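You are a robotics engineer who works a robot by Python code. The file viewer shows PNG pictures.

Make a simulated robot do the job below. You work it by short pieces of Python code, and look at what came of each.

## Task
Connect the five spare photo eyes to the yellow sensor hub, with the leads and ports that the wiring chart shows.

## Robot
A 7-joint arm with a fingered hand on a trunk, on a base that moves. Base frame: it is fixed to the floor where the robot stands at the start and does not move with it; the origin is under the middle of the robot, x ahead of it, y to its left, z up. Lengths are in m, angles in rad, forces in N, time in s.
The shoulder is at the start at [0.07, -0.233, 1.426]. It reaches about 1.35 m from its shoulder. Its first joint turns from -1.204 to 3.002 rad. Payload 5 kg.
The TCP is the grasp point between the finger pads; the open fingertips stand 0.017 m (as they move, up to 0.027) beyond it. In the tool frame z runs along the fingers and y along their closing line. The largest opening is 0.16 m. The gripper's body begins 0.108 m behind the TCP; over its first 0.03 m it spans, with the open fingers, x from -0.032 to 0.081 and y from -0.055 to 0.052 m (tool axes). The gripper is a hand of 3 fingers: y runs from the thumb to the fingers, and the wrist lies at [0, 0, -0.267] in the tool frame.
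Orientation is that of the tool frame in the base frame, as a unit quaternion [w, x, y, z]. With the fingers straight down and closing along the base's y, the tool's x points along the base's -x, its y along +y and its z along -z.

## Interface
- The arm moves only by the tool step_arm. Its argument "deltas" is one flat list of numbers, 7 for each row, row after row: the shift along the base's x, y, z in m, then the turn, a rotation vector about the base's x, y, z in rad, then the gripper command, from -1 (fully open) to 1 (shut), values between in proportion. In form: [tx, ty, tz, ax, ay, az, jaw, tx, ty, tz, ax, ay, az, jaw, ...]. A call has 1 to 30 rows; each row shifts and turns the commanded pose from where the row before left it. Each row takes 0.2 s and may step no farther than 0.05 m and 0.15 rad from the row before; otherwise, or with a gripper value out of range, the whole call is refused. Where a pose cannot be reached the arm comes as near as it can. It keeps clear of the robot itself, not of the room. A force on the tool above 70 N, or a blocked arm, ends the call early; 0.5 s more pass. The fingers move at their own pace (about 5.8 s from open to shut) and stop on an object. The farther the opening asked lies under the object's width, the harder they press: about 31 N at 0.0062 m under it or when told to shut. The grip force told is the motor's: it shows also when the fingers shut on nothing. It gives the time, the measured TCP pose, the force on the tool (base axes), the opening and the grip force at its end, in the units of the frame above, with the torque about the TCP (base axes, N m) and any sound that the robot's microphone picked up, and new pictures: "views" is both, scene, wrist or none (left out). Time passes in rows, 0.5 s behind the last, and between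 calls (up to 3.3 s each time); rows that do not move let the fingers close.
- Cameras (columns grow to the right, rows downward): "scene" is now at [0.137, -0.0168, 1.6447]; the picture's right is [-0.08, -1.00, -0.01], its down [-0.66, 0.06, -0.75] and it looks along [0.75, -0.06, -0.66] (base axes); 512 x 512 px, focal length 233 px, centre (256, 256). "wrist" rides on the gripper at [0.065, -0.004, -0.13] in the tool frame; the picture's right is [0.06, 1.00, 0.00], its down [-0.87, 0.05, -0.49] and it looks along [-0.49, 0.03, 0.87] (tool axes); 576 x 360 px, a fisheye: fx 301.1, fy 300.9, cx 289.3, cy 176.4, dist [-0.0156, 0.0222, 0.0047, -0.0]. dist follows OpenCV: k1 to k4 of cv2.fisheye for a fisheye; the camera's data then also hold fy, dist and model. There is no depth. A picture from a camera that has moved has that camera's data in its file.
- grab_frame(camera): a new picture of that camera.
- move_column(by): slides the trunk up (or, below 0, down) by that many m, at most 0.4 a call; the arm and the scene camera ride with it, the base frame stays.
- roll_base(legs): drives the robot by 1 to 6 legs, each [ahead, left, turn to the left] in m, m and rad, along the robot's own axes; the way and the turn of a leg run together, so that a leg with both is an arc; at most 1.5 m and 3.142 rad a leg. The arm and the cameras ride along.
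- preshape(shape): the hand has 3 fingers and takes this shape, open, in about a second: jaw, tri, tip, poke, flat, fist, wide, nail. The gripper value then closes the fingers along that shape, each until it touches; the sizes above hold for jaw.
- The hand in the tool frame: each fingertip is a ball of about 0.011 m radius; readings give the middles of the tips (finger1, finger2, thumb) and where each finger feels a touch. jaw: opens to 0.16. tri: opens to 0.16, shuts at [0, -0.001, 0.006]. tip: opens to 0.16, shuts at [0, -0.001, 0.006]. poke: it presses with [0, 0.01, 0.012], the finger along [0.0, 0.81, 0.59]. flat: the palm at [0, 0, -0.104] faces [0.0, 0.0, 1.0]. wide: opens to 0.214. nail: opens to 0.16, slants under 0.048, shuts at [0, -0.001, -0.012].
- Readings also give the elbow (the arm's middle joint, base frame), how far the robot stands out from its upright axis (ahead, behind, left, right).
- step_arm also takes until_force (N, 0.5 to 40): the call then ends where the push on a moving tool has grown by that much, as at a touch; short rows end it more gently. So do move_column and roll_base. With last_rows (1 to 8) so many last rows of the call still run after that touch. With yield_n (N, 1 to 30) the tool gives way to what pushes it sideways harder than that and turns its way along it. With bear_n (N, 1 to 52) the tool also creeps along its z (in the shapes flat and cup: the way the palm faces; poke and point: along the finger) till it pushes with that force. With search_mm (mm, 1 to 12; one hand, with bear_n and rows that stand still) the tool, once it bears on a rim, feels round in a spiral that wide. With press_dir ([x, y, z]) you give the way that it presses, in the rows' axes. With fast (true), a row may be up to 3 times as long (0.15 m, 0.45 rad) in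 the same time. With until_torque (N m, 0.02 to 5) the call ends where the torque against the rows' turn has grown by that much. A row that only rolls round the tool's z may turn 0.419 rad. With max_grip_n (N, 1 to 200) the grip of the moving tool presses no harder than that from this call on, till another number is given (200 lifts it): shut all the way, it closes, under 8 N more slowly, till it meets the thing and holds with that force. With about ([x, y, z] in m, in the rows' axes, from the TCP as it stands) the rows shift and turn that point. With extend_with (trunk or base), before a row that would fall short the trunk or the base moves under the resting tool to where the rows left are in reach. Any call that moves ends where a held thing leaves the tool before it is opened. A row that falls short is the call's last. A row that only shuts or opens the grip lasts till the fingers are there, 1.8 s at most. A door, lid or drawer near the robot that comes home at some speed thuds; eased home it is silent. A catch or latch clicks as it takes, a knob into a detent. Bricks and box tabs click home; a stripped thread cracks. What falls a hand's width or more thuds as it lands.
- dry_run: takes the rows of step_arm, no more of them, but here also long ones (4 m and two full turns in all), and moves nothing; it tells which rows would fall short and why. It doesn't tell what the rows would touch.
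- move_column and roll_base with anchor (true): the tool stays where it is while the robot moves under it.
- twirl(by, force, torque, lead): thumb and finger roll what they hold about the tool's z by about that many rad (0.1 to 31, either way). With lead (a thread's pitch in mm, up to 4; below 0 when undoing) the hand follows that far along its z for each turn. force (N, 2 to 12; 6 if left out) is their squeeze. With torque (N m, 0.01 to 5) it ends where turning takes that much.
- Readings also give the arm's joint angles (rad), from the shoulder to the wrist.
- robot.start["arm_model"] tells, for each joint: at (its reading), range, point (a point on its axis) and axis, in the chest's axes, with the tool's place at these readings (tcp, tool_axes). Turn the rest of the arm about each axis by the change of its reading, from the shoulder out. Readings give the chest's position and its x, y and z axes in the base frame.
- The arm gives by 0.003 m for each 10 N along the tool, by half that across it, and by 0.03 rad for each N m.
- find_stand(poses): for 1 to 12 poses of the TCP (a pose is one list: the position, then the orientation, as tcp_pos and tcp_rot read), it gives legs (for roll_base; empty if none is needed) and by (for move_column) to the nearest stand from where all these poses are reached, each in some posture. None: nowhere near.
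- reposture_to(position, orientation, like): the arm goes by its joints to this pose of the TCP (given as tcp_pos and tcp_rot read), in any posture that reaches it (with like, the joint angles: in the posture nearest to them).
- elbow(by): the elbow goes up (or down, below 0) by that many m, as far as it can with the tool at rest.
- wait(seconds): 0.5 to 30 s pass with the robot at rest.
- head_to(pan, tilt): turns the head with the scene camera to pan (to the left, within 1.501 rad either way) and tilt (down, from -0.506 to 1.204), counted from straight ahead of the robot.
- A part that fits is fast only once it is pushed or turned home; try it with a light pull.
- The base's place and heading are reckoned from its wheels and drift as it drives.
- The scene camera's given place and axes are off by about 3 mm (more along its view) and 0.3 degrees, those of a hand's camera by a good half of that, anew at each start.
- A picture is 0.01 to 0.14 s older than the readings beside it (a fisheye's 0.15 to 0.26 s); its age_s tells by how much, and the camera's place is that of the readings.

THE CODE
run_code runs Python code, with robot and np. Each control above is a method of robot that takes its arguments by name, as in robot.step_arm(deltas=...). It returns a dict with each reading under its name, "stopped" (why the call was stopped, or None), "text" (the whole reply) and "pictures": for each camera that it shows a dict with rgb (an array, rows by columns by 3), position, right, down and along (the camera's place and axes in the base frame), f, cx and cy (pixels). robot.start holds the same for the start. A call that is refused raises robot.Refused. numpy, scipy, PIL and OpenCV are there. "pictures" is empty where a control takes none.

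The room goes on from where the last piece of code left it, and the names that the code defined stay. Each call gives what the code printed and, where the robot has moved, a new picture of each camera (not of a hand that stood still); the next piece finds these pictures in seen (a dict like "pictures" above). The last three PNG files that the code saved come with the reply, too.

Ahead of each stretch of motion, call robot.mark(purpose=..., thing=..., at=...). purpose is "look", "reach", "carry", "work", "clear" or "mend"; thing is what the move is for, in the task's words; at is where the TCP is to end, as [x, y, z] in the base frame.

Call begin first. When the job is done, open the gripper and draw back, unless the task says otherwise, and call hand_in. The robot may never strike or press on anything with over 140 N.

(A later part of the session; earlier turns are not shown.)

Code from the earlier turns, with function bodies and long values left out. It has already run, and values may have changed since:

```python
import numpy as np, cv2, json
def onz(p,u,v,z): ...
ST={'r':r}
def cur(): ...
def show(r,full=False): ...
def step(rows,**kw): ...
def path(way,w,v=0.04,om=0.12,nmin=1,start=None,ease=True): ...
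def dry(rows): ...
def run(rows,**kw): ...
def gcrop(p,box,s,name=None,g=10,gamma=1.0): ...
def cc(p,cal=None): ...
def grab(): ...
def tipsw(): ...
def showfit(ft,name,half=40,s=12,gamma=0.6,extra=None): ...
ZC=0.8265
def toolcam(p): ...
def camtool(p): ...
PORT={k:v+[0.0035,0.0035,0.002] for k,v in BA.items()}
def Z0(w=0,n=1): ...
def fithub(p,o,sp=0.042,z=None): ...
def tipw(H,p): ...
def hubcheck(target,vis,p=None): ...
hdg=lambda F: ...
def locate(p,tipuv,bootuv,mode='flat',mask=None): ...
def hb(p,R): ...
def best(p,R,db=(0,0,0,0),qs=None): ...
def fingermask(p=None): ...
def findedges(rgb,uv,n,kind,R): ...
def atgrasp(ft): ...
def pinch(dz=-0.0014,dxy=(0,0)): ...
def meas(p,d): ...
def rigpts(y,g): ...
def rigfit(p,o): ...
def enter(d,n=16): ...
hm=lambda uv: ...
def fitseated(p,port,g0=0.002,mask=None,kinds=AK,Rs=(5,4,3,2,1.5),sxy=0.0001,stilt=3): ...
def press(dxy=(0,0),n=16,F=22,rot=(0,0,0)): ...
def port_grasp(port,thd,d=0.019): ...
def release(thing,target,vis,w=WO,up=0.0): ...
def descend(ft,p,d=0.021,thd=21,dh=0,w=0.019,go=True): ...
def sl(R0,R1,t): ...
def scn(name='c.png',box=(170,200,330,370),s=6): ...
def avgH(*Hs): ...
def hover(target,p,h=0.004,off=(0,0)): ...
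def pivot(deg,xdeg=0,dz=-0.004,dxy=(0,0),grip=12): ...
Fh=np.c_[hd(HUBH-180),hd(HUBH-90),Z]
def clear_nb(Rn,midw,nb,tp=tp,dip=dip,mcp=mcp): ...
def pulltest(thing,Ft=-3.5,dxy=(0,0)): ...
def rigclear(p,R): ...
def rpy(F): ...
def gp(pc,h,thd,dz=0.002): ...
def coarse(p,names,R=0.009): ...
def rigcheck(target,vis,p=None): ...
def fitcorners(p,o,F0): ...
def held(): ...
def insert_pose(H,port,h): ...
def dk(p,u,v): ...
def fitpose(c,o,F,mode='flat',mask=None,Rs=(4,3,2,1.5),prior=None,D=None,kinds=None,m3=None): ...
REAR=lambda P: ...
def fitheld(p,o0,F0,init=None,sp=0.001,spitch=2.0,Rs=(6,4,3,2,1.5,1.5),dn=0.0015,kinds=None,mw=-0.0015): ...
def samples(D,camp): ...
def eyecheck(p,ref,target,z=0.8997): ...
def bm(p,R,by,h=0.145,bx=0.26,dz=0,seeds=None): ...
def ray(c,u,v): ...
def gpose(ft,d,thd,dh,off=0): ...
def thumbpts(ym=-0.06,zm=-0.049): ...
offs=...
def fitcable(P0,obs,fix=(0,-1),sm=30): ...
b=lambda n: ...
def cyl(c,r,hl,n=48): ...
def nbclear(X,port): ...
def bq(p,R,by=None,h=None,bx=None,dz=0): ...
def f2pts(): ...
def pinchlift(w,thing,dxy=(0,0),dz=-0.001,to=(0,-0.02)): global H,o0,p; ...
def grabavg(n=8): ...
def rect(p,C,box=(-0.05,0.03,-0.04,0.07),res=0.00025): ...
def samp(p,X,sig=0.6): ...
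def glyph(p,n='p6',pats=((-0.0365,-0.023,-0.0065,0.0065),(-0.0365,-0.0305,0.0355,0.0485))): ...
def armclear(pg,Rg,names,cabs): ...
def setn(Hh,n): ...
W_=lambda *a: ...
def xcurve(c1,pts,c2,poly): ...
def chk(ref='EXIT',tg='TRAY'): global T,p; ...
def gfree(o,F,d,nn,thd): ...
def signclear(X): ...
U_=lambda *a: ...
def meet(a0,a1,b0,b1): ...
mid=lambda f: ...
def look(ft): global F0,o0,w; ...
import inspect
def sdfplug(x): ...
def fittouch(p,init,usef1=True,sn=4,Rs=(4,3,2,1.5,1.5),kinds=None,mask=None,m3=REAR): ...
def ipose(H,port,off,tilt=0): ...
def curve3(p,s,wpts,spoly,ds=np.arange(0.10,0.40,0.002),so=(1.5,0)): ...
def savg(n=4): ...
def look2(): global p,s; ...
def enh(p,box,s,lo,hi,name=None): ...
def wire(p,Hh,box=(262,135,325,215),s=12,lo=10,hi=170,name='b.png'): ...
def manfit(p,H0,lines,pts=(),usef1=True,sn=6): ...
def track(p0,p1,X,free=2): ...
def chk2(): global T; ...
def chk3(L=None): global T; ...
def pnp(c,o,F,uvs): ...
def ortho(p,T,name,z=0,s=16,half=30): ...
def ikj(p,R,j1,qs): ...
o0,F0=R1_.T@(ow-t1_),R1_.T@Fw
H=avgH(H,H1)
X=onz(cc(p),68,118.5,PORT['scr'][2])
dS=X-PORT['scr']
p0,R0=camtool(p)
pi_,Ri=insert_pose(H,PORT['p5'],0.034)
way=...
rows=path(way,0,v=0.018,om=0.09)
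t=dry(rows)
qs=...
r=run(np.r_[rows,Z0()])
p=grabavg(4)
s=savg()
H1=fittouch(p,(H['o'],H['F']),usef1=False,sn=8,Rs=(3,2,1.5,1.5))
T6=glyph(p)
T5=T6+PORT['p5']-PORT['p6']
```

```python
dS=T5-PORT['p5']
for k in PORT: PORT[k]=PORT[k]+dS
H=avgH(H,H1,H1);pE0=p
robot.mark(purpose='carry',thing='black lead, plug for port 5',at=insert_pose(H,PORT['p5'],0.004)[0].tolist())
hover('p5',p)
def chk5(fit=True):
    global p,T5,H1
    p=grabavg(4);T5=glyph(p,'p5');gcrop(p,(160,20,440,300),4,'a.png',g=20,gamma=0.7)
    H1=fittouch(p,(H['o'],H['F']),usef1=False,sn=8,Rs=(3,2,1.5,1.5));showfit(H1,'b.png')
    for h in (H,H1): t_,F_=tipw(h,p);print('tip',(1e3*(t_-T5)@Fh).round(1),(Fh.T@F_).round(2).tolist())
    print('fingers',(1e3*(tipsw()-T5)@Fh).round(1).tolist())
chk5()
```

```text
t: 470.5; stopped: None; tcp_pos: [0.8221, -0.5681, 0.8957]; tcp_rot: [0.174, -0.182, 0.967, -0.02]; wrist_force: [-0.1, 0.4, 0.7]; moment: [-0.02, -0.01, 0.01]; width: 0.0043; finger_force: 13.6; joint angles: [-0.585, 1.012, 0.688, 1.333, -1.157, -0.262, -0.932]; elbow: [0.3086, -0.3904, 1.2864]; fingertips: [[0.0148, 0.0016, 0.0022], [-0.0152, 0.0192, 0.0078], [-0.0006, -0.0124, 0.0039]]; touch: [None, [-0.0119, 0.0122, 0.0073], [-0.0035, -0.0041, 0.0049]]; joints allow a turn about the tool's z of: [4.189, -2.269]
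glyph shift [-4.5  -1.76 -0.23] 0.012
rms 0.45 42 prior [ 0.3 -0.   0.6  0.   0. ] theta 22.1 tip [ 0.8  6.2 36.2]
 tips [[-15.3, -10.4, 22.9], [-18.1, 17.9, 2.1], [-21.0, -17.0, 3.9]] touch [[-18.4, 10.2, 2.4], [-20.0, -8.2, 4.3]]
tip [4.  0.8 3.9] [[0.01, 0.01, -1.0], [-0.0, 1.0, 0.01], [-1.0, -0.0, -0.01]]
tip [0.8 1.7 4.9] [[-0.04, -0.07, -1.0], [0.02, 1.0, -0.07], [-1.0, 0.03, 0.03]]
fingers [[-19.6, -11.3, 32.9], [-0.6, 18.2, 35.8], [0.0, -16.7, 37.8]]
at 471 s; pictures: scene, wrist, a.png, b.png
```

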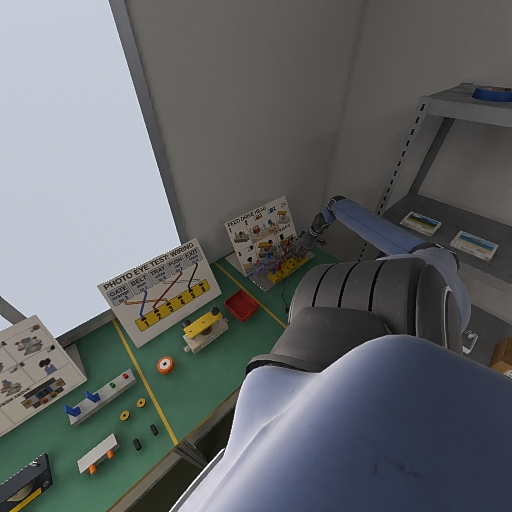

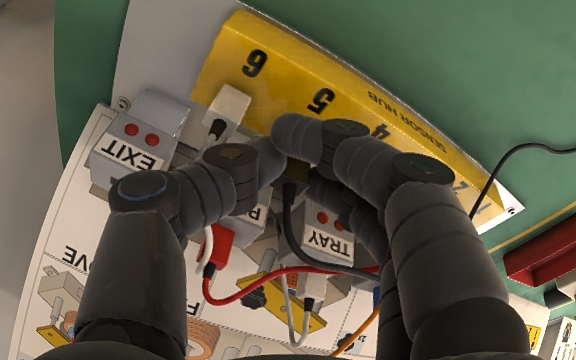

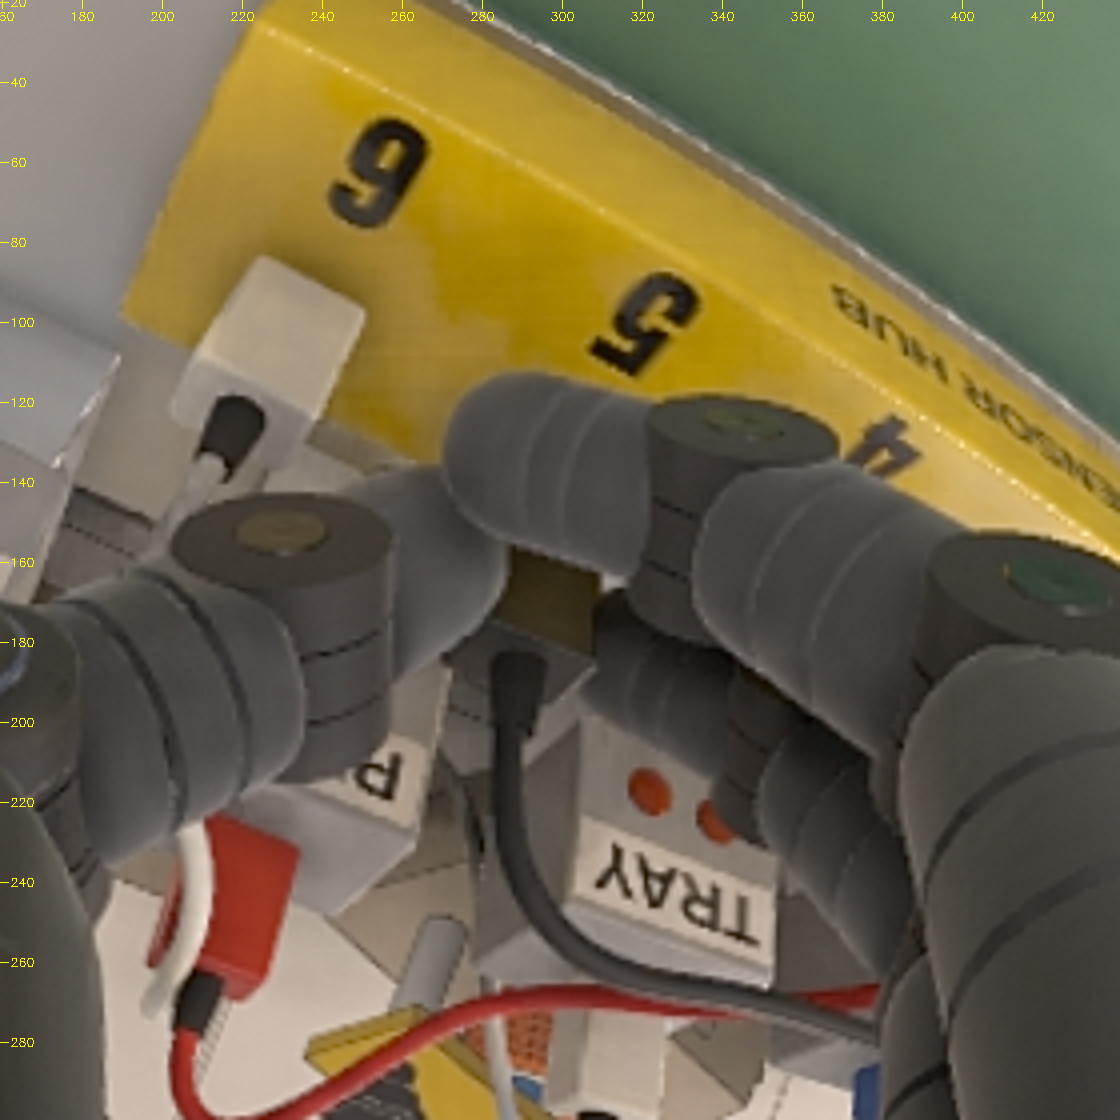

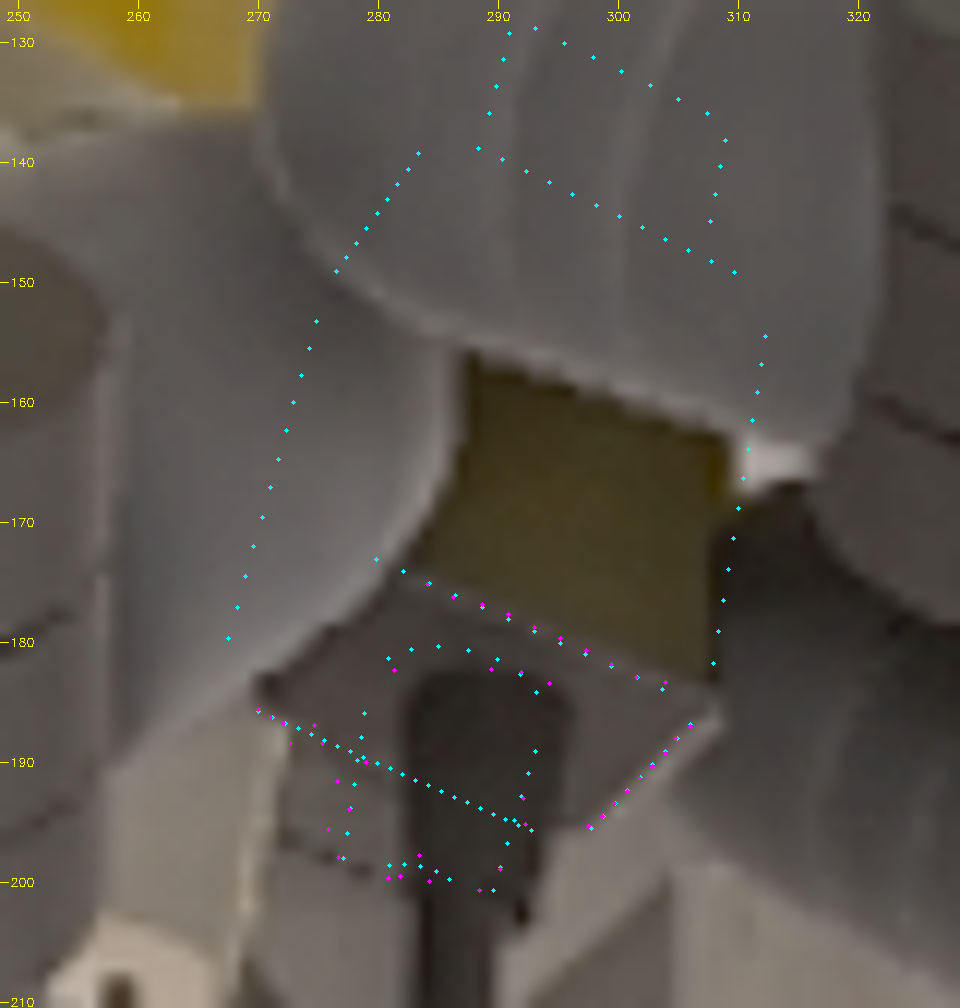

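```python
i0=pnp(toolcam(p),H['o'],H['F'],[(283,173.5),(308.5,185.5),(269.8,184),(296,197),(287,202)])
H1=fittouch(p,i0,usef1=False,sn=8,Rs=(1.5,1.5,1.5));showfit(H1,'b.png')
H2=fitheld(p,o0,F0,init=(H1['o'],H1['F']),dn=0.001,Rs=(1.5,1.5))
for h in (H,H1,H2,setn(H1,0.0045)): t_,F_=tipw(h,p);print('tip',(1e3*(t_-T5)@Fh).round(1),(Fh.T@F_).round(2).tolist())
print(camtool(p)[0]-cur()[0])
```

```text
pnp [-0.8 -0.   0.6  1.3 -0.2  0.2 -0.3 -0.6  0.7 -0.8]
rms 0.34 51 prior [-0.2  0.5 -0.1  0.   0. ] theta 25.4 tip [ 3.   3.  35.9]
 tips [[-13.4, -13.3, 21.2], [-20.9, 16.8, 4.5], [-18.7, -18.1, 1.6]] touch [[-20.0, 9.1, 3.8], [-18.9, -9.3, 3.1]]
rms 0.43 54 roll,pitch,yaw [-5.2 -1.4 -5.7] rear shift [-0.6  4.9  0.9] tip [-0.0001  0.0031  0.0393]
 fingertips in plug frame [[-16.4, -13.9, 24.6], [-22.6, 15.6, 6.4], [-21.1, -19.4, 5.0]]
tip [4.  0.8 3.9] [[0.01, 0.01, -1.0], [-0.0, 1.0, 0.01], [-1.0, -0.0, -0.01]]
tip [ 0.3 -2.2  4.8] [[-0.05, 0.06, -1.0], [-0.12, 0.99, 0.07], [-0.99, -0.12, 0.05]]
tip [ 4.  -0.5  2.6] [[-0.02, 0.02, -1.0], [-0.1, 0.99, 0.03], [-0.99, -0.1, 0.02]]
tip [ 1.7 -1.5  3.5] [[-0.05, 0.06, -1.0], [-0.12, 0.99, 0.07], [-0.99, -0.12, 0.05]]
[-0.0007  0.0006 -0.0003]
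at 471 s; pictures: b.png
```

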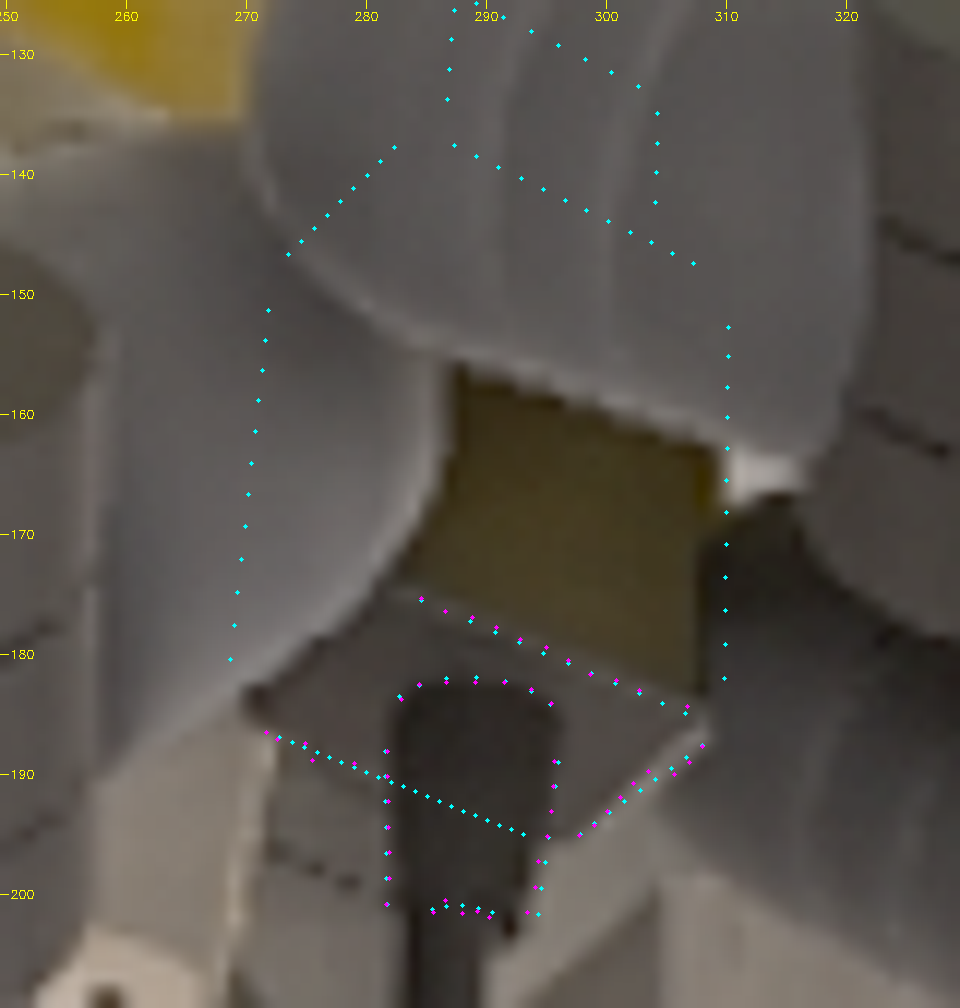

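```python
H=avgH(setn(H1,0.0045),setn(H2,0.0045));d=tipw(H,p)[0]-T5;print(d)
robot.mark(purpose='work',thing='black lead, plug into port 5',at=insert_pose(H,T5,-0.012)[0].tolist())
ab=cur()[1]@(H['o']+H['F']@[0.012,0,0])
r=step([[-d[0],-d[1],-0.0003,*(0.04*Fh[:,0]),1]]+[[0,0,-0.001,0,0,0,1]]*16,about=ab.tolist(),until_force=4);show(r)
chk5()
```

```text
[ 0.0021 -0.0015  0.0036]
t: 473.2; stopped: stopped in row 11: the force on the tool changed by as much as was asked; the commanded pose now lies on the row's line, as far along as the tool got; tcp_pos: [0.8208, -0.5685, 0.8882]; tcp_rot: [0.178, -0.179, 0.968, -0.003]; wrist_force: [-0.3, 0.8, 0.8]; moment: [-0.1, -0.02, 0.04]; width: 0.0029; finger_force: 27.8; joint angles: [-0.567, 1.018, 0.672, 1.293, -1.168, -0.222, -0.944]; elbow: [0.3162, -0.3924, 1.2862]; fingertips: [[0.0145, -0.0004, 0.0009], [-0.0155, 0.0201, 0.0085], [0.0004, -0.011, 0.0045]]; touch: [None, [-0.0122, 0.0126, 0.0069], [-0.0006, -0.0027, 0.004]]; joints allow a turn about the tool's z of: [4.189, -2.443]; stopped in row 11: the force on the tool changed by as much as was asked; the commanded pose now lies on the row's line, as far along as the tool got
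glyph shift [-3.68 -0.86 -0.11] 0.015
rms 0.46 55 prior [-0.1  0.6 -0.3  0.   0. ] theta 27.4 tip [ 4.3  4.3 35.4]
 tips [[-14.0, -14.4, 20.7], [-20.5, 17.3, 2.5], [-17.6, -17.7, 3.4]] touch [[-20.6, 8.9, 2.6], [-18.3, -9.9, 6.4]]
tip [ 1.5 -1.4 -3.3] [[-0.04, 0.04, -1.0], [-0.08, 1.0, 0.05], [-1.0, -0.08, 0.04]]
tip [-2.2 -1.8 -2.2] [[-0.09, -0.01, -1.0], [-0.09, 1.0, -0.0], [-0.99, -0.09, 0.09]]
fingers [[-20.8, -14.4, 26.6], [-2.5, 17.9, 28.4], [-3.2, -17.3, 28.8]]
at 473 s; pictures: scene, wrist, a.png, b.png
```

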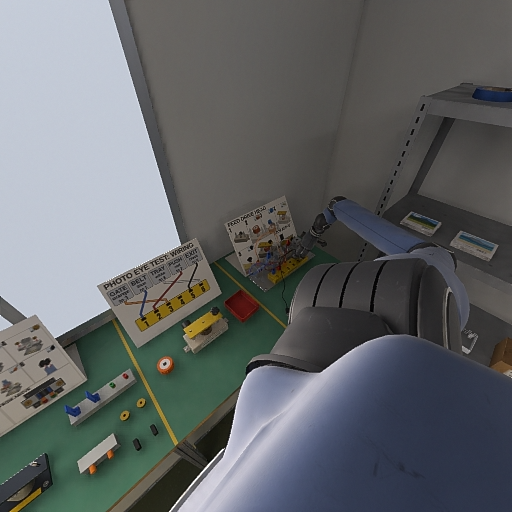

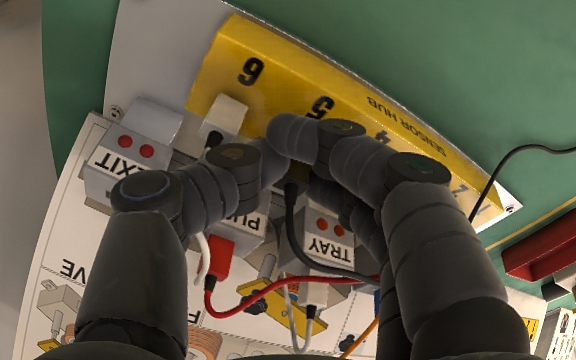

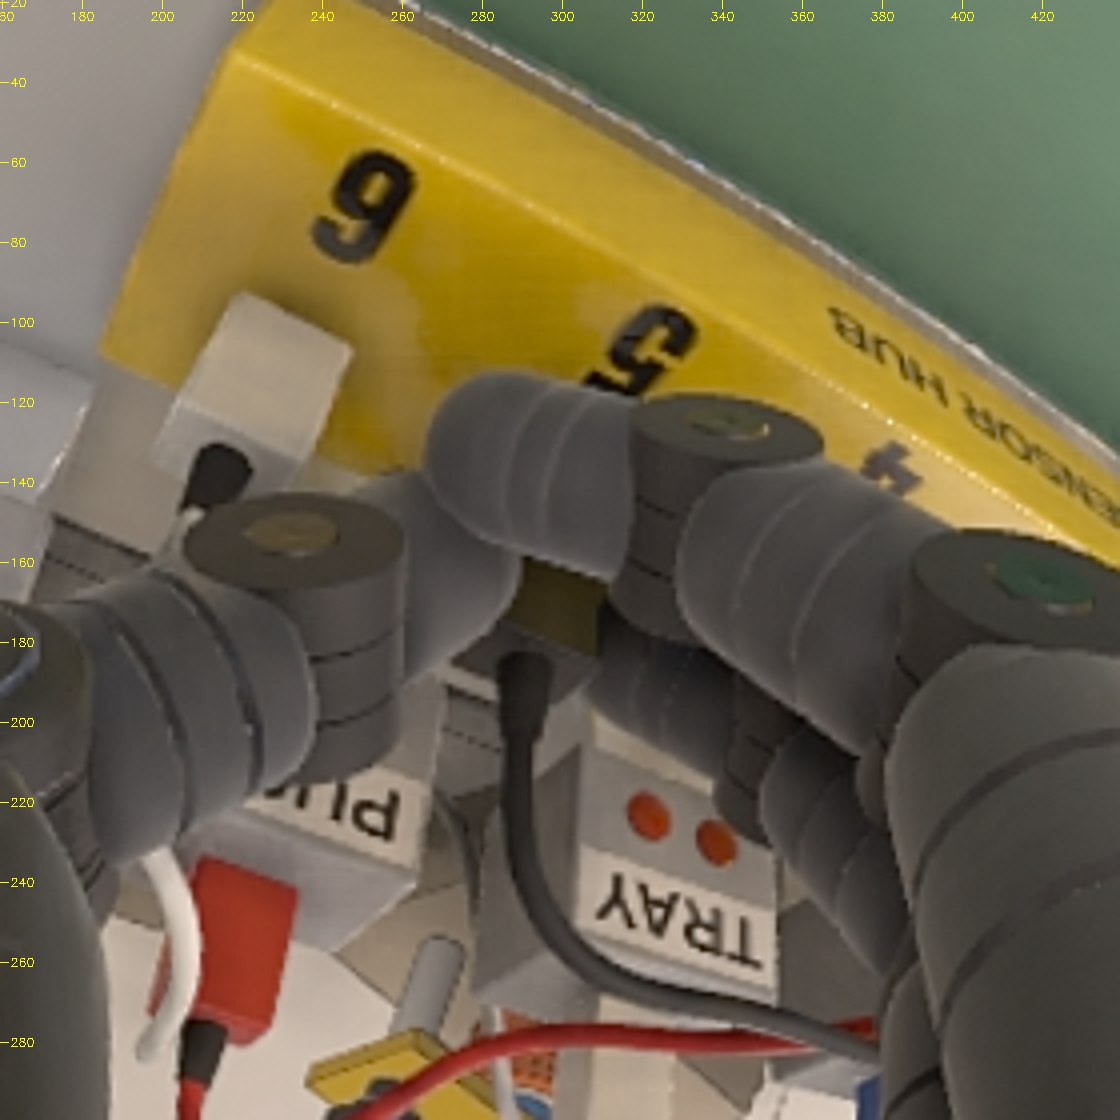

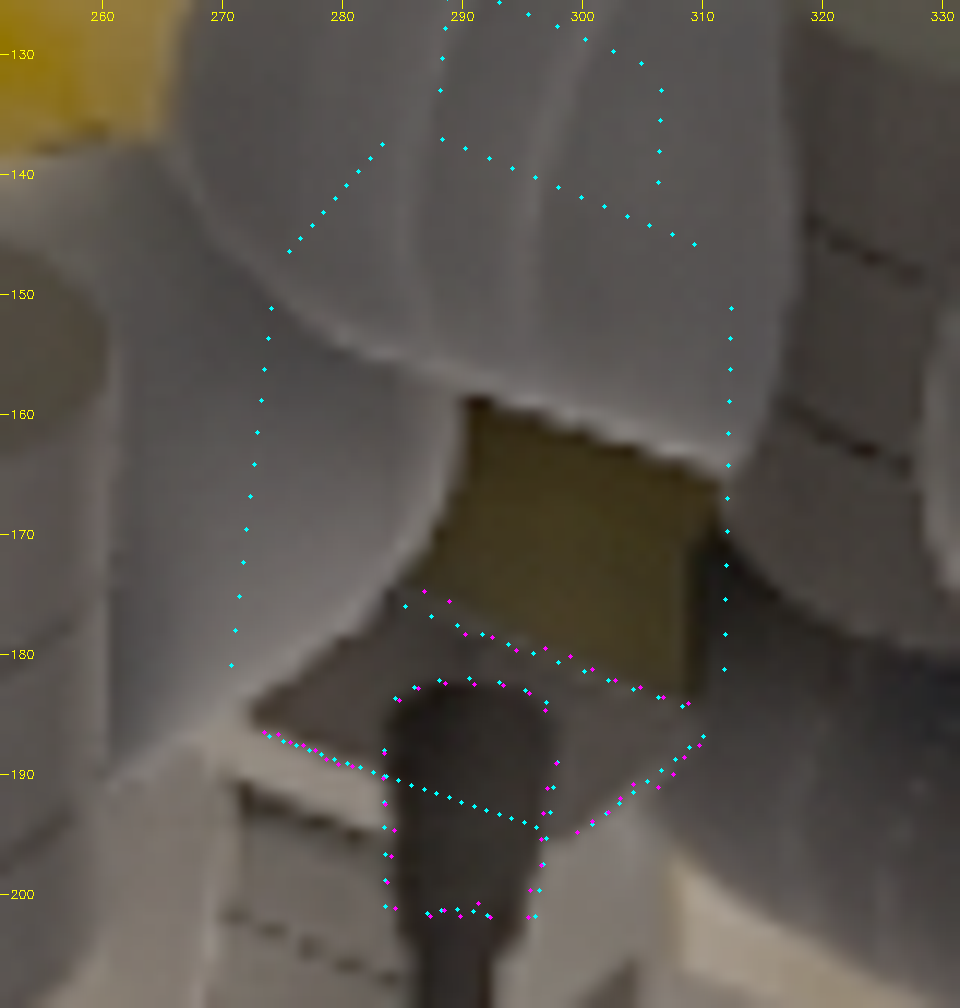

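```python
r=press((0.0,-0.0008),n=16,F=12)
chk5();f=fitseated(p,T5+PORT['p6']-PORT['p5'],0,mask=lambda uv:uv[:,1]<140,Rs=(3,2,1.5))
```

```text
t: 476.0; stopped: stopped in row 11: the force on the tool changed by as much as was asked; the commanded pose now lies on the row's line, as far along as the tool got; tcp_pos: [0.8216, -0.5705, 0.8853]; tcp_rot: [0.183, -0.182, 0.966, -0.002]; wrist_force: [-1.9, 1.4, 2.7]; moment: [-0.04, -0.02, 0.01]; width: 0.0027; finger_force: 30.5; joint angles: [-0.564, 1.016, 0.665, 1.281, -1.157, -0.208, -0.962]; elbow: [0.3189, -0.3913, 1.2857]; fingertips: [[0.0154, -0.001, 0.0023], [-0.0155, 0.0201, 0.0085], [0.0006, -0.0098, 0.0032]]; touch: [None, [-0.0118, 0.0127, 0.0072], [-0.0013, -0.0025, 0.0044]]; joints allow a turn about the tool's z of: [4.189, -2.443]; stopped in row 11: the force on the tool changed by as much as was asked; the commanded pose now lies on the row's line, as far along as the tool got
glyph shift [-4.72 -1.03 -0.6 ] 0.024
rms 0.32 54 prior [-0.1  0.2 -0.2  0.   0. ] theta 28.8 tip [ 5.3  4.4 34.1]
 tips [[-11.1, -15.2, 19.4], [-20.2, 17.2, 1.9], [-17.6, -17.0, 3.6]] touch [[-19.7, 8.8, 2.1], [-17.4, -9.5, 4.8]]
tip [ 1.5 -1.8 -8.1] [[-0.03, 0.04, -1.0], [-0.07, 1.0, 0.04], [-1.0, -0.07, 0.03]]
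tip [-3.6 -2.7 -6.2] [[-0.1, -0.01, -0.99], [-0.11, 0.99, 0.0], [-0.99, -0.11, 0.1]]
fingers [[-18.7, -16.8, 22.5], [-0.6, 16.3, 26.1], [-2.2, -18.0, 27.5]]
gap mm 0.5 pinch off xy [ 0.  -1.3] roll,pitch,yaw [ 0.5 -0.5  3.3] rms 0.22 59
at 476 s; pictures: scene, wrist, a.png, b.png
```

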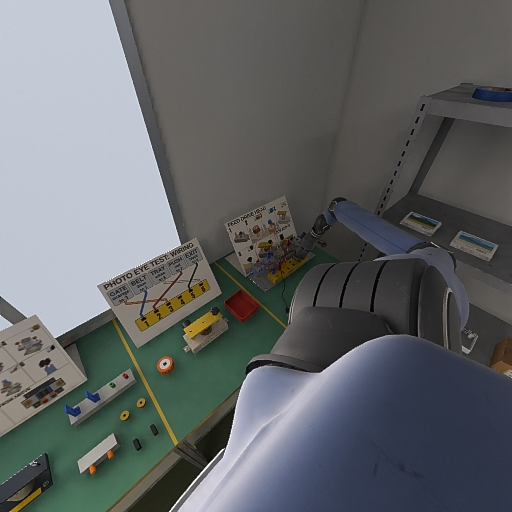

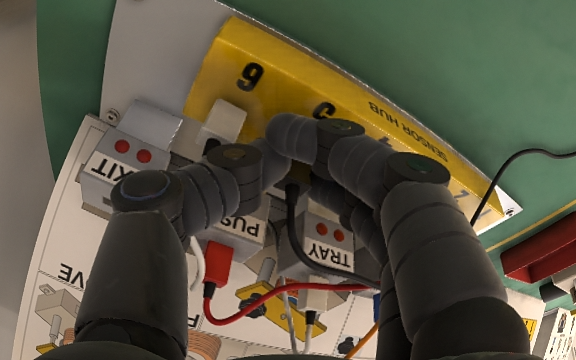

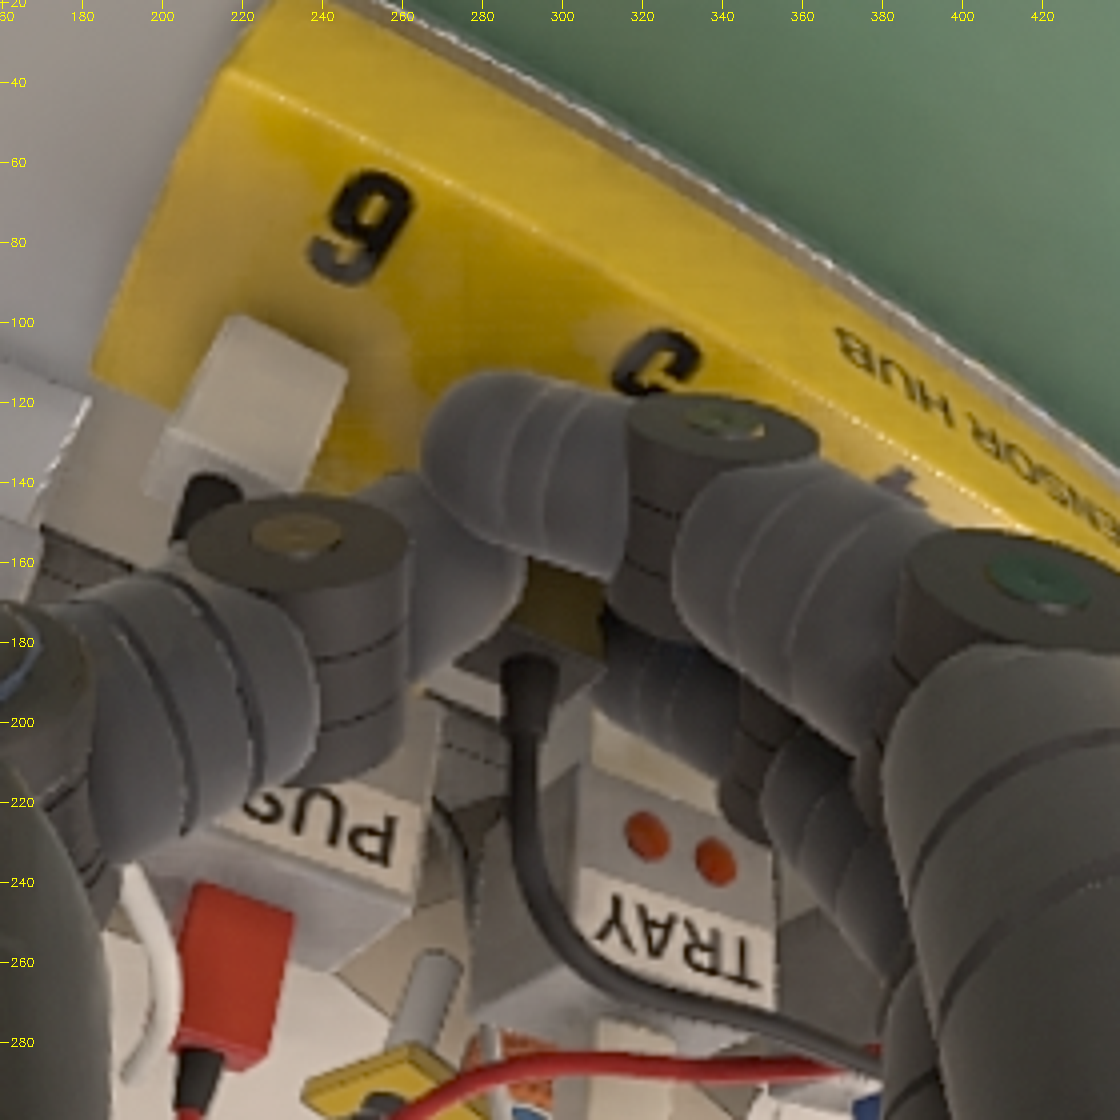

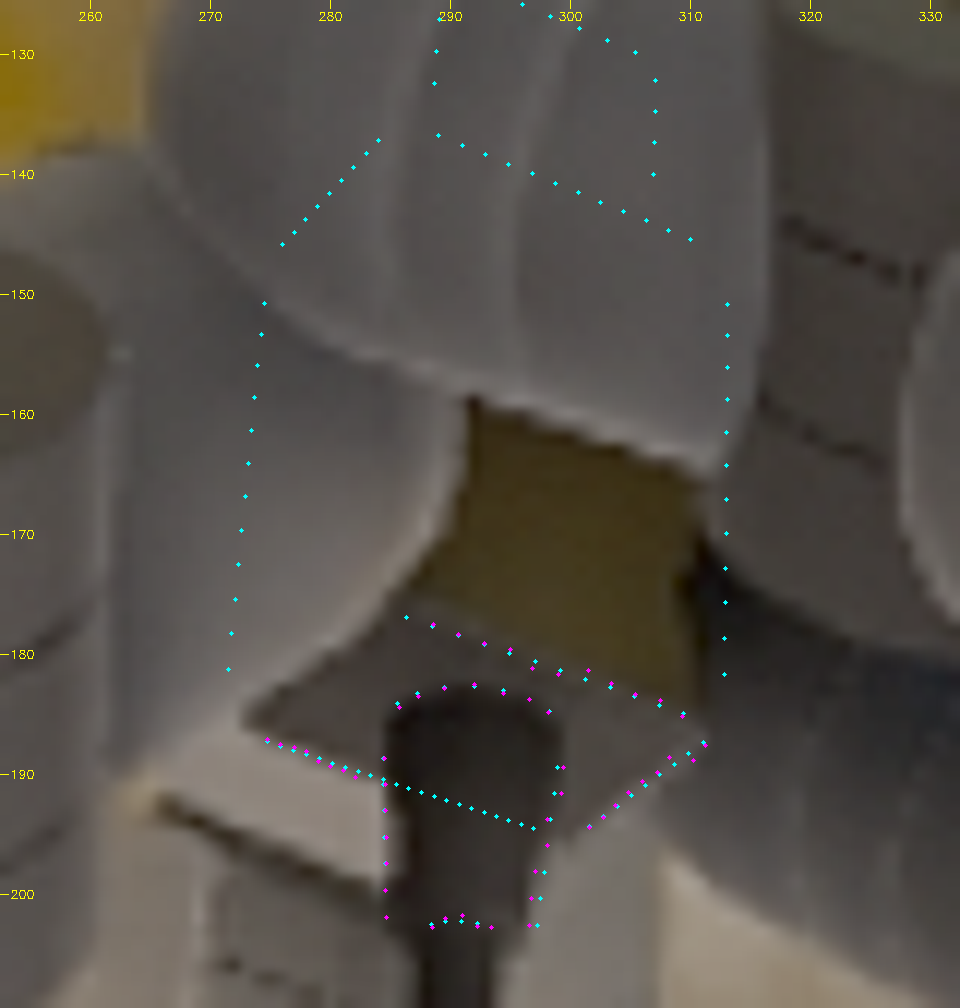

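```python
r=press((-0.0016,0.0003),n=16,F=22)
chk5()
```

```text
t: 479.4; stopped: stopped in row 14: the force on the tool changed by as much as was asked; the commanded pose now lies on the row's line, as far along as the tool got; tcp_pos: [0.8208, -0.5692, 0.8802]; tcp_rot: [0.183, -0.183, 0.966, -0.001]; wrist_force: [-1.0, 2.4, 3.6]; moment: [-0.07, -0.08, 0.02]; width: 0.003; finger_force: 30.8; joint angles: [-0.564, 1.016, 0.654, 1.278, -1.148, -0.204, -0.965]; elbow: [0.3189, -0.3913, 1.2857]; fingertips: [[0.0154, -0.001, 0.0023], [-0.0155, 0.0201, 0.0085], [0.0006, -0.0098, 0.0032]]; touch: [None, [-0.0116, 0.0137, 0.0077], [-0.0015, -0.0028, 0.0043]]; joints allow a turn about the tool's z of: [4.189, -2.443]; stopped in row 14: the force on the tool changed by as much as was asked; the commanded pose now lies on the row's line, as far along as the tool got
glyph shift [-4.04 -0.46  0.26] 0.037
rms 0.41 55 prior [-0.2  0.2 -0.2  0.   0. ] theta 26.8 tip [ 4.1  4.2 34.5]
 tips [[-11.7, -15.8, 19.5], [-20.0, 16.9, 2.3], [-17.6, -17.4, 3.4]] touch [[-19.0, 9.5, 2.7], [-17.5, -10.1, 4.5]]
tip [  0.7  -2.1 -11.7] [[-0.03, 0.03, -1.0], [-0.07, 1.0, 0.04], [-1.0, -0.07, 0.03]]
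tip [-3.1 -2.7 -9.8] [[-0.07, 0.01, -1.0], [-0.11, 0.99, 0.02], [-0.99, -0.11, 0.07]]
fingers [[-20.2, -16.3, 16.5], [-2.2, 16.9, 20.2], [-3.8, -17.4, 21.5]]
at 479 s; pictures: scene, wrist, a.png, b.png
```

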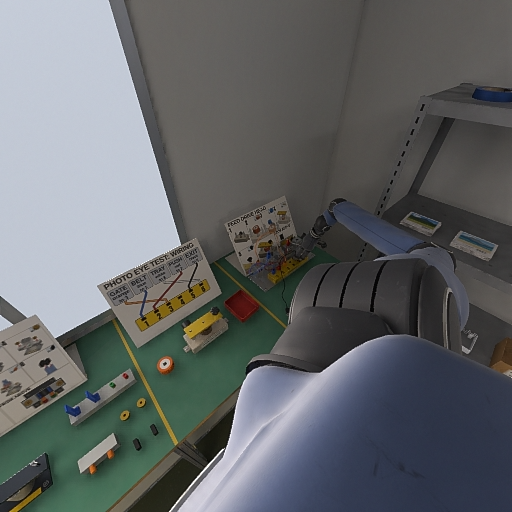

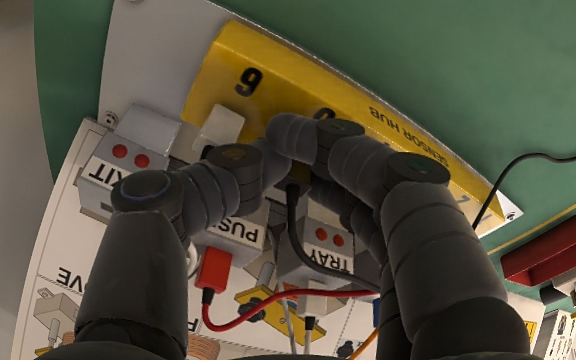

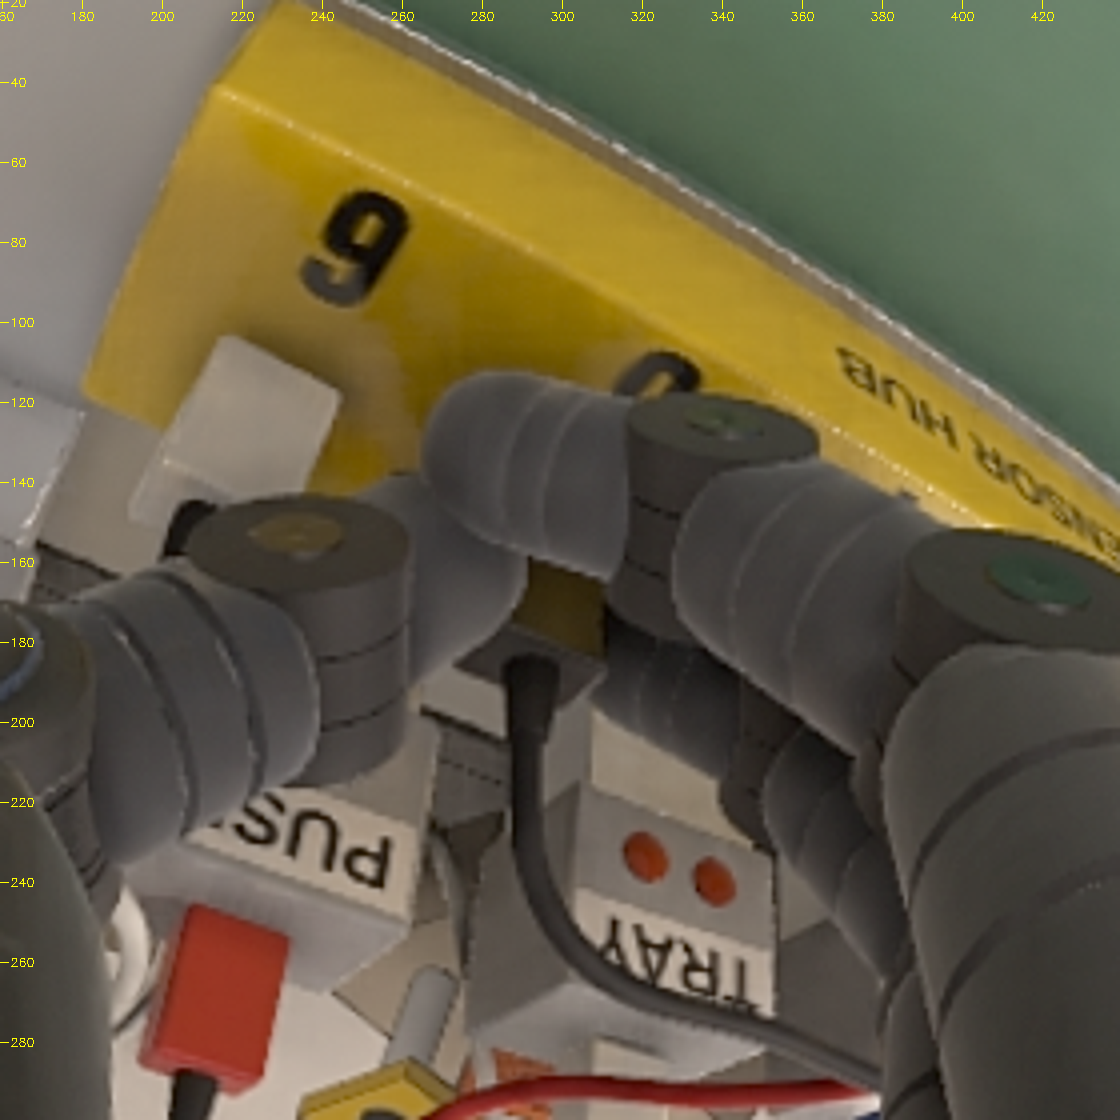

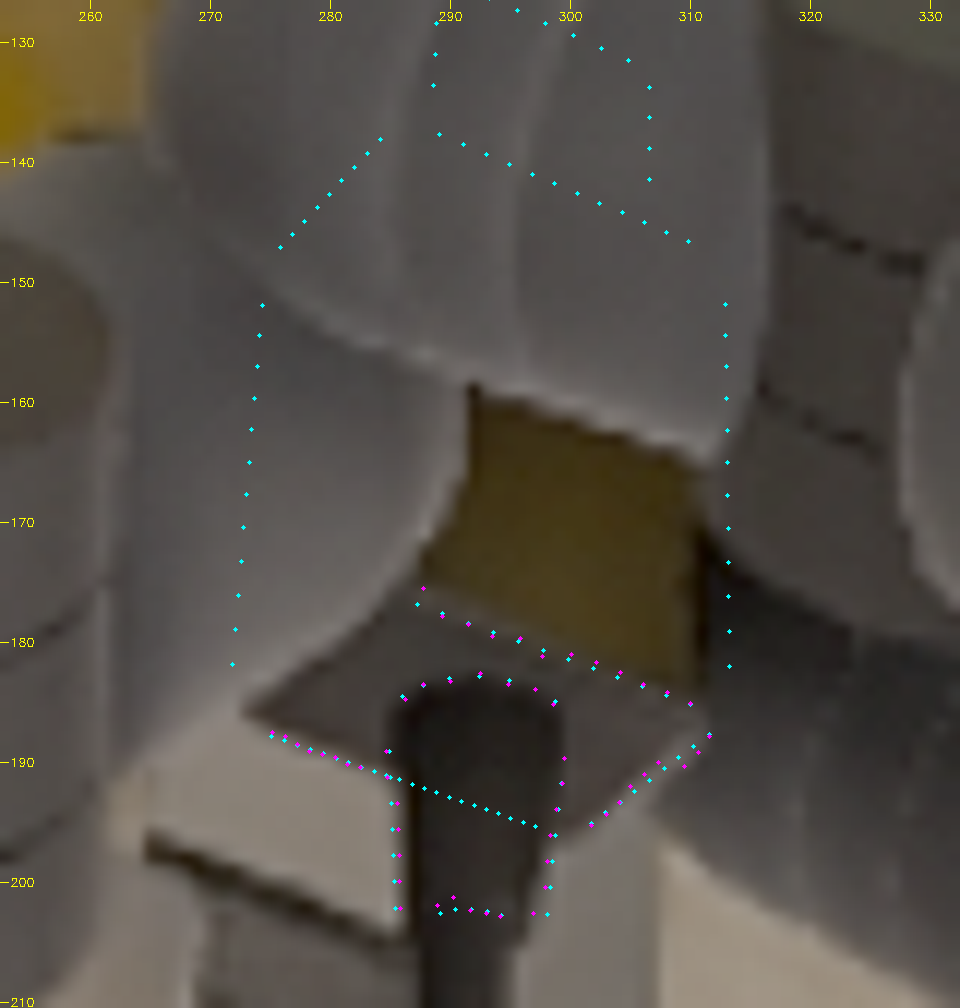

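```python
r=press((-0.0003,-0.0003),n=12,F=26,rot=0.05*Fh[:,0])
chk5()
```

```text
t: 482.4; stopped: stopped in row 13: the force on the tool changed by as much as was asked; the commanded pose now lies on the row's line, as far along as the tool got; tcp_pos: [0.819, -0.5697, 0.8805]; tcp_rot: [0.191, -0.179, 0.965, 0.015]; wrist_force: [-0.7, 5.0, 3.2]; moment: [-0.18, -0.04, -0.04]; width: 0.0026; finger_force: 30.5; joint angles: [-0.555, 1.021, 0.653, 1.246, -1.159, -0.162, -0.974]; elbow: [0.3189, -0.3902, 1.2838]; fingertips: [[0.0154, -0.001, 0.0023], [-0.0155, 0.0201, 0.0085], [0.0005, -0.0088, 0.0033]]; touch: [None, [-0.0119, 0.0134, 0.0083], [-0.0002, -0.0037, 0.0034]]; joints allow a turn about the tool's z of: [4.189, -2.443]; heard: snap; stopped in row 13: the force on the tool changed by as much as was asked; the commanded pose now lies on the row's line, as far along as the tool got
glyph shift [-4.14 -0.38 -0.45] 0.037
rms 0.41 47 prior [ 0.  -0.2  1.1  0.2  0. ] theta 29.6 tip [10.8  7.9 25. ]
 tips [[-6.8, -9.8, 13.0], [-13.2, 19.0, -11.0], [-14.1, -13.2, -1.8]] touch [[-12.6, 11.5, -9.4], [-13.6, -8.1, -1.3]]
tip [  0.9  -1.8 -12.4] [[-0.03, 0.04, -1.0], [-0.04, 1.0, 0.04], [-1.0, -0.04, 0.03]]
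tip [-13.5  -3.3  -4.3] [[-0.15, -0.21, -0.97], [0.04, 0.98, -0.22], [-0.99, 0.07, 0.14]]
fingers [[-21.8, -16.8, 17.2], [-3.8, 16.2, 22.2], [-5.7, -17.1, 22.1]]
at 482 s; pictures: scene, wrist, a.png, b.png
```

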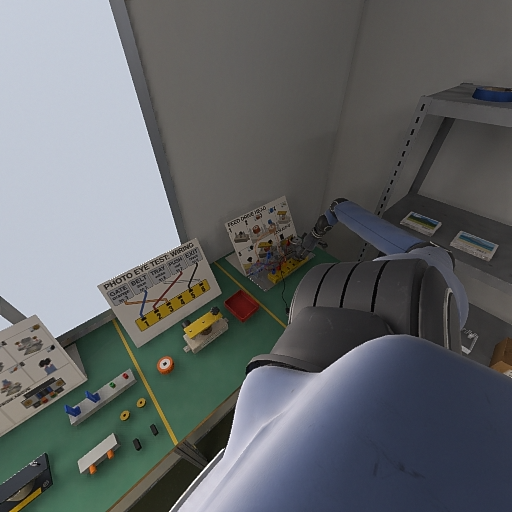

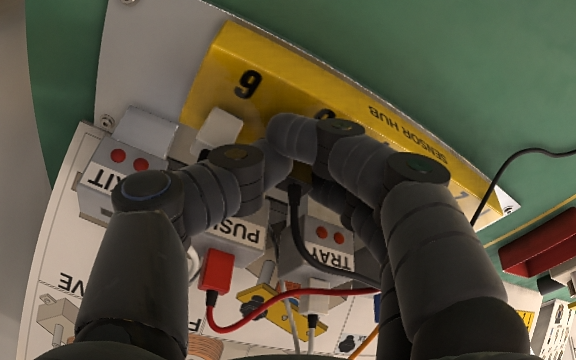

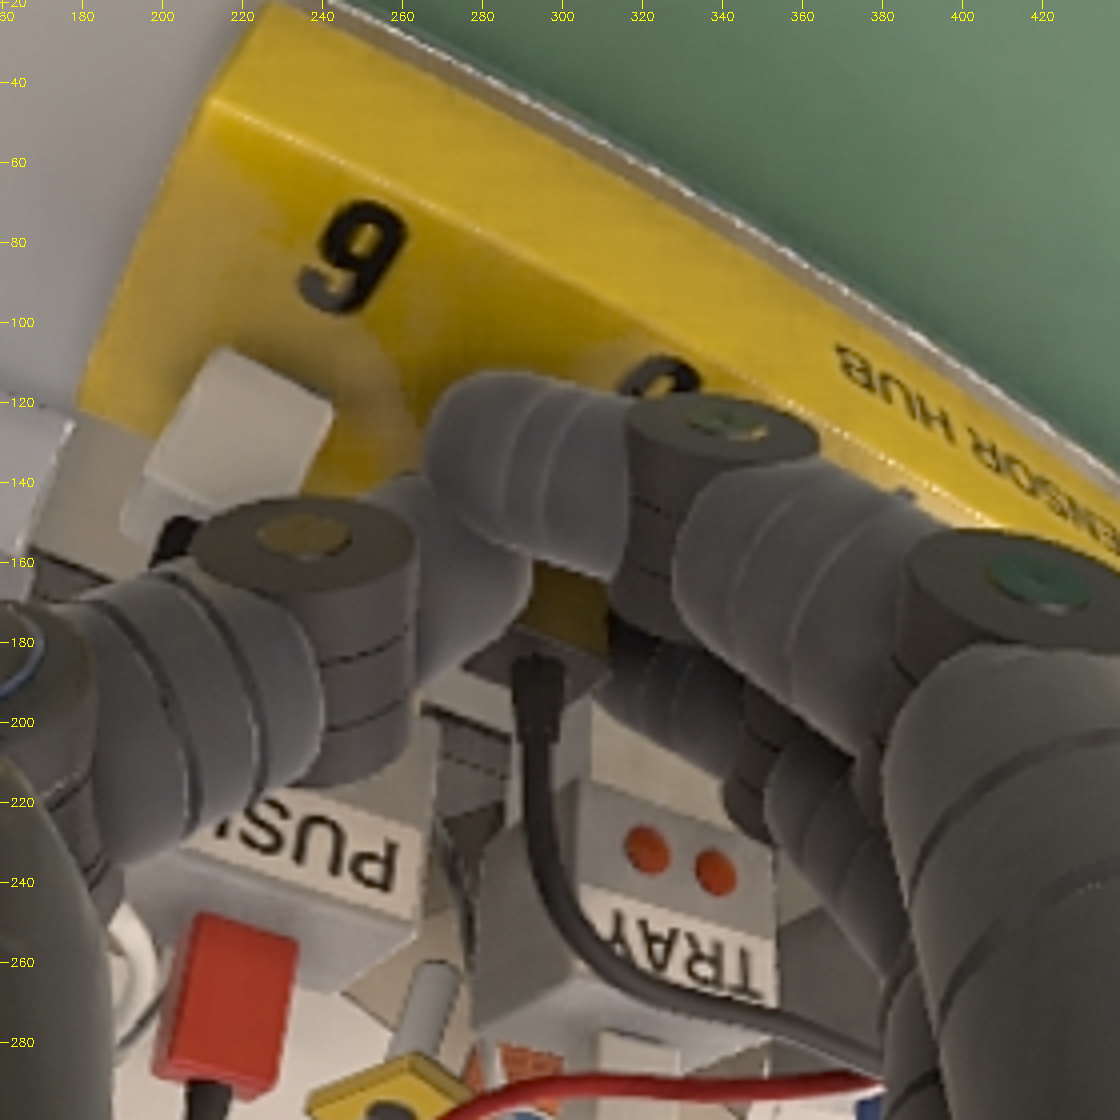

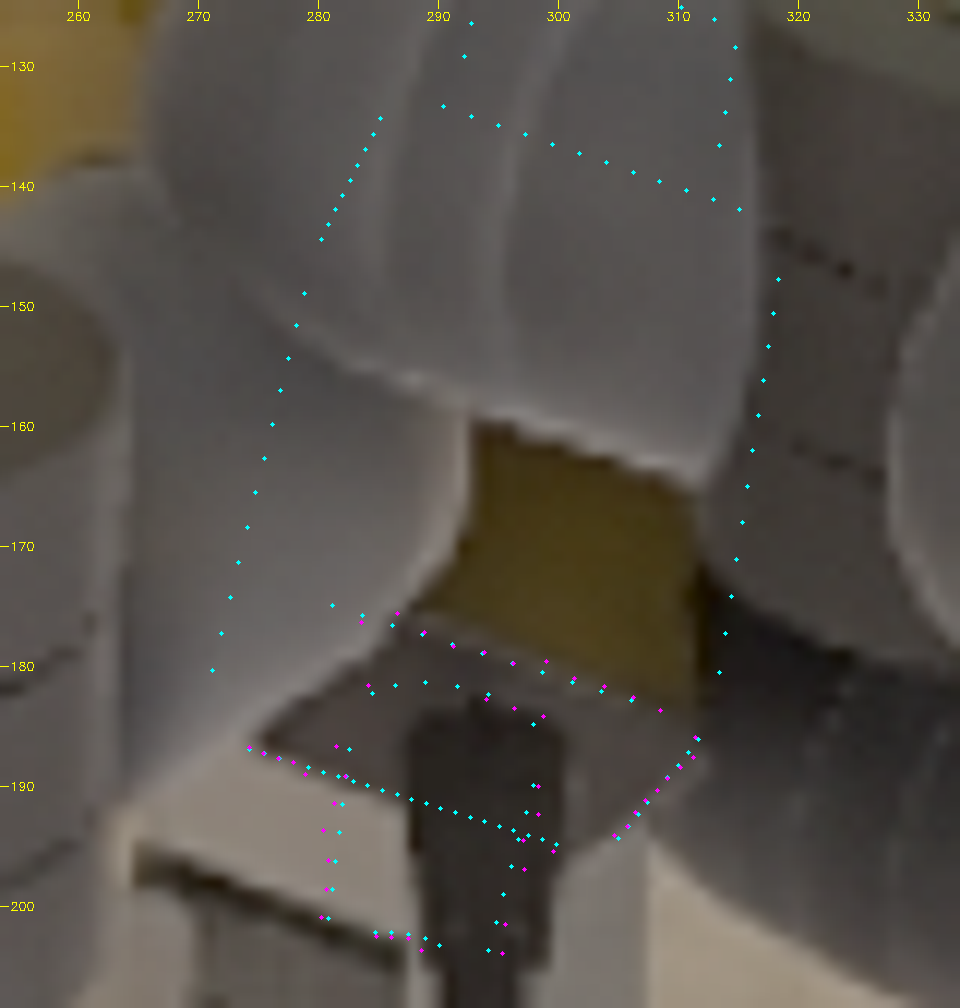

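```python
pT=grabavg(12);gcrop(pT,(190,235,350,305),7,'b.png',gamma=0.7)
robot.mark(purpose='work',thing='black lead, plug in port 5',at=(cur()[0]+[0,0,0.002]).tolist())
r=step([[0,0.0006,0.0017,*(-0.025*Fh[:,0]),1]]*2);show(r)
if r['wrist_force'][2]>-2.8: print(pulltest('black lead, plug in port 5'))
chk5()
```

```text
t: 483.3; stopped: None; tcp_pos: [0.8188, -0.5694, 0.8804]; tcp_rot: [0.179, -0.18, 0.967, 0.002]; wrist_force: [1.6, -1.6, -2.4]; moment: [-0.03, -0.03, -0.05]; width: 0.0023; finger_force: 30.7; joint angles: [-0.569, 1.021, 0.653, 1.281, -1.154, -0.202, -0.951]; elbow: [0.3152, -0.3933, 1.2843]; fingertips: [[0.0154, -0.001, 0.0023], [-0.0155, 0.0201, 0.0085], [-0.0005, -0.0107, 0.0029]]; touch: [None, [-0.0116, 0.0144, 0.0072], [-0.0015, -0.0024, 0.004]]; joints allow a turn about the tool's z of: [4.189, -2.443]
[1.5, -2.1, -9.6] 0.0005 None
True
glyph shift [-4.32 -1.52  0.17] 0.037
rms 0.41 54 prior [ 0.3  0.7 -0.3  0.   0. ] theta 25.5 tip [ 3.6  2.5 35. ]
 tips [[-12.8, -16.5, 19.7], [-20.9, 16.9, 2.4], [-18.1, -17.7, 2.0]] touch [[-21.3, 9.6, 2.9], [-17.3, -10.6, 5.5]]
tip [ -0.8  -1.  -11.6] [[-0.04, 0.04, -1.0], [-0.06, 1.0, 0.04], [-1.0, -0.07, 0.04]]
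tip [-3.3 -2.8 -9.8] [[-0.03, 0.02, -1.0], [-0.13, 0.99, 0.03], [-0.99, -0.13, 0.03]]
fingers [[-22.1, -16.2, 18.1], [-3.8, 17.5, 21.0], [-4.4, -17.1, 23.0]]
at 484 s; pictures: scene, wrist, a.png, b.png
```

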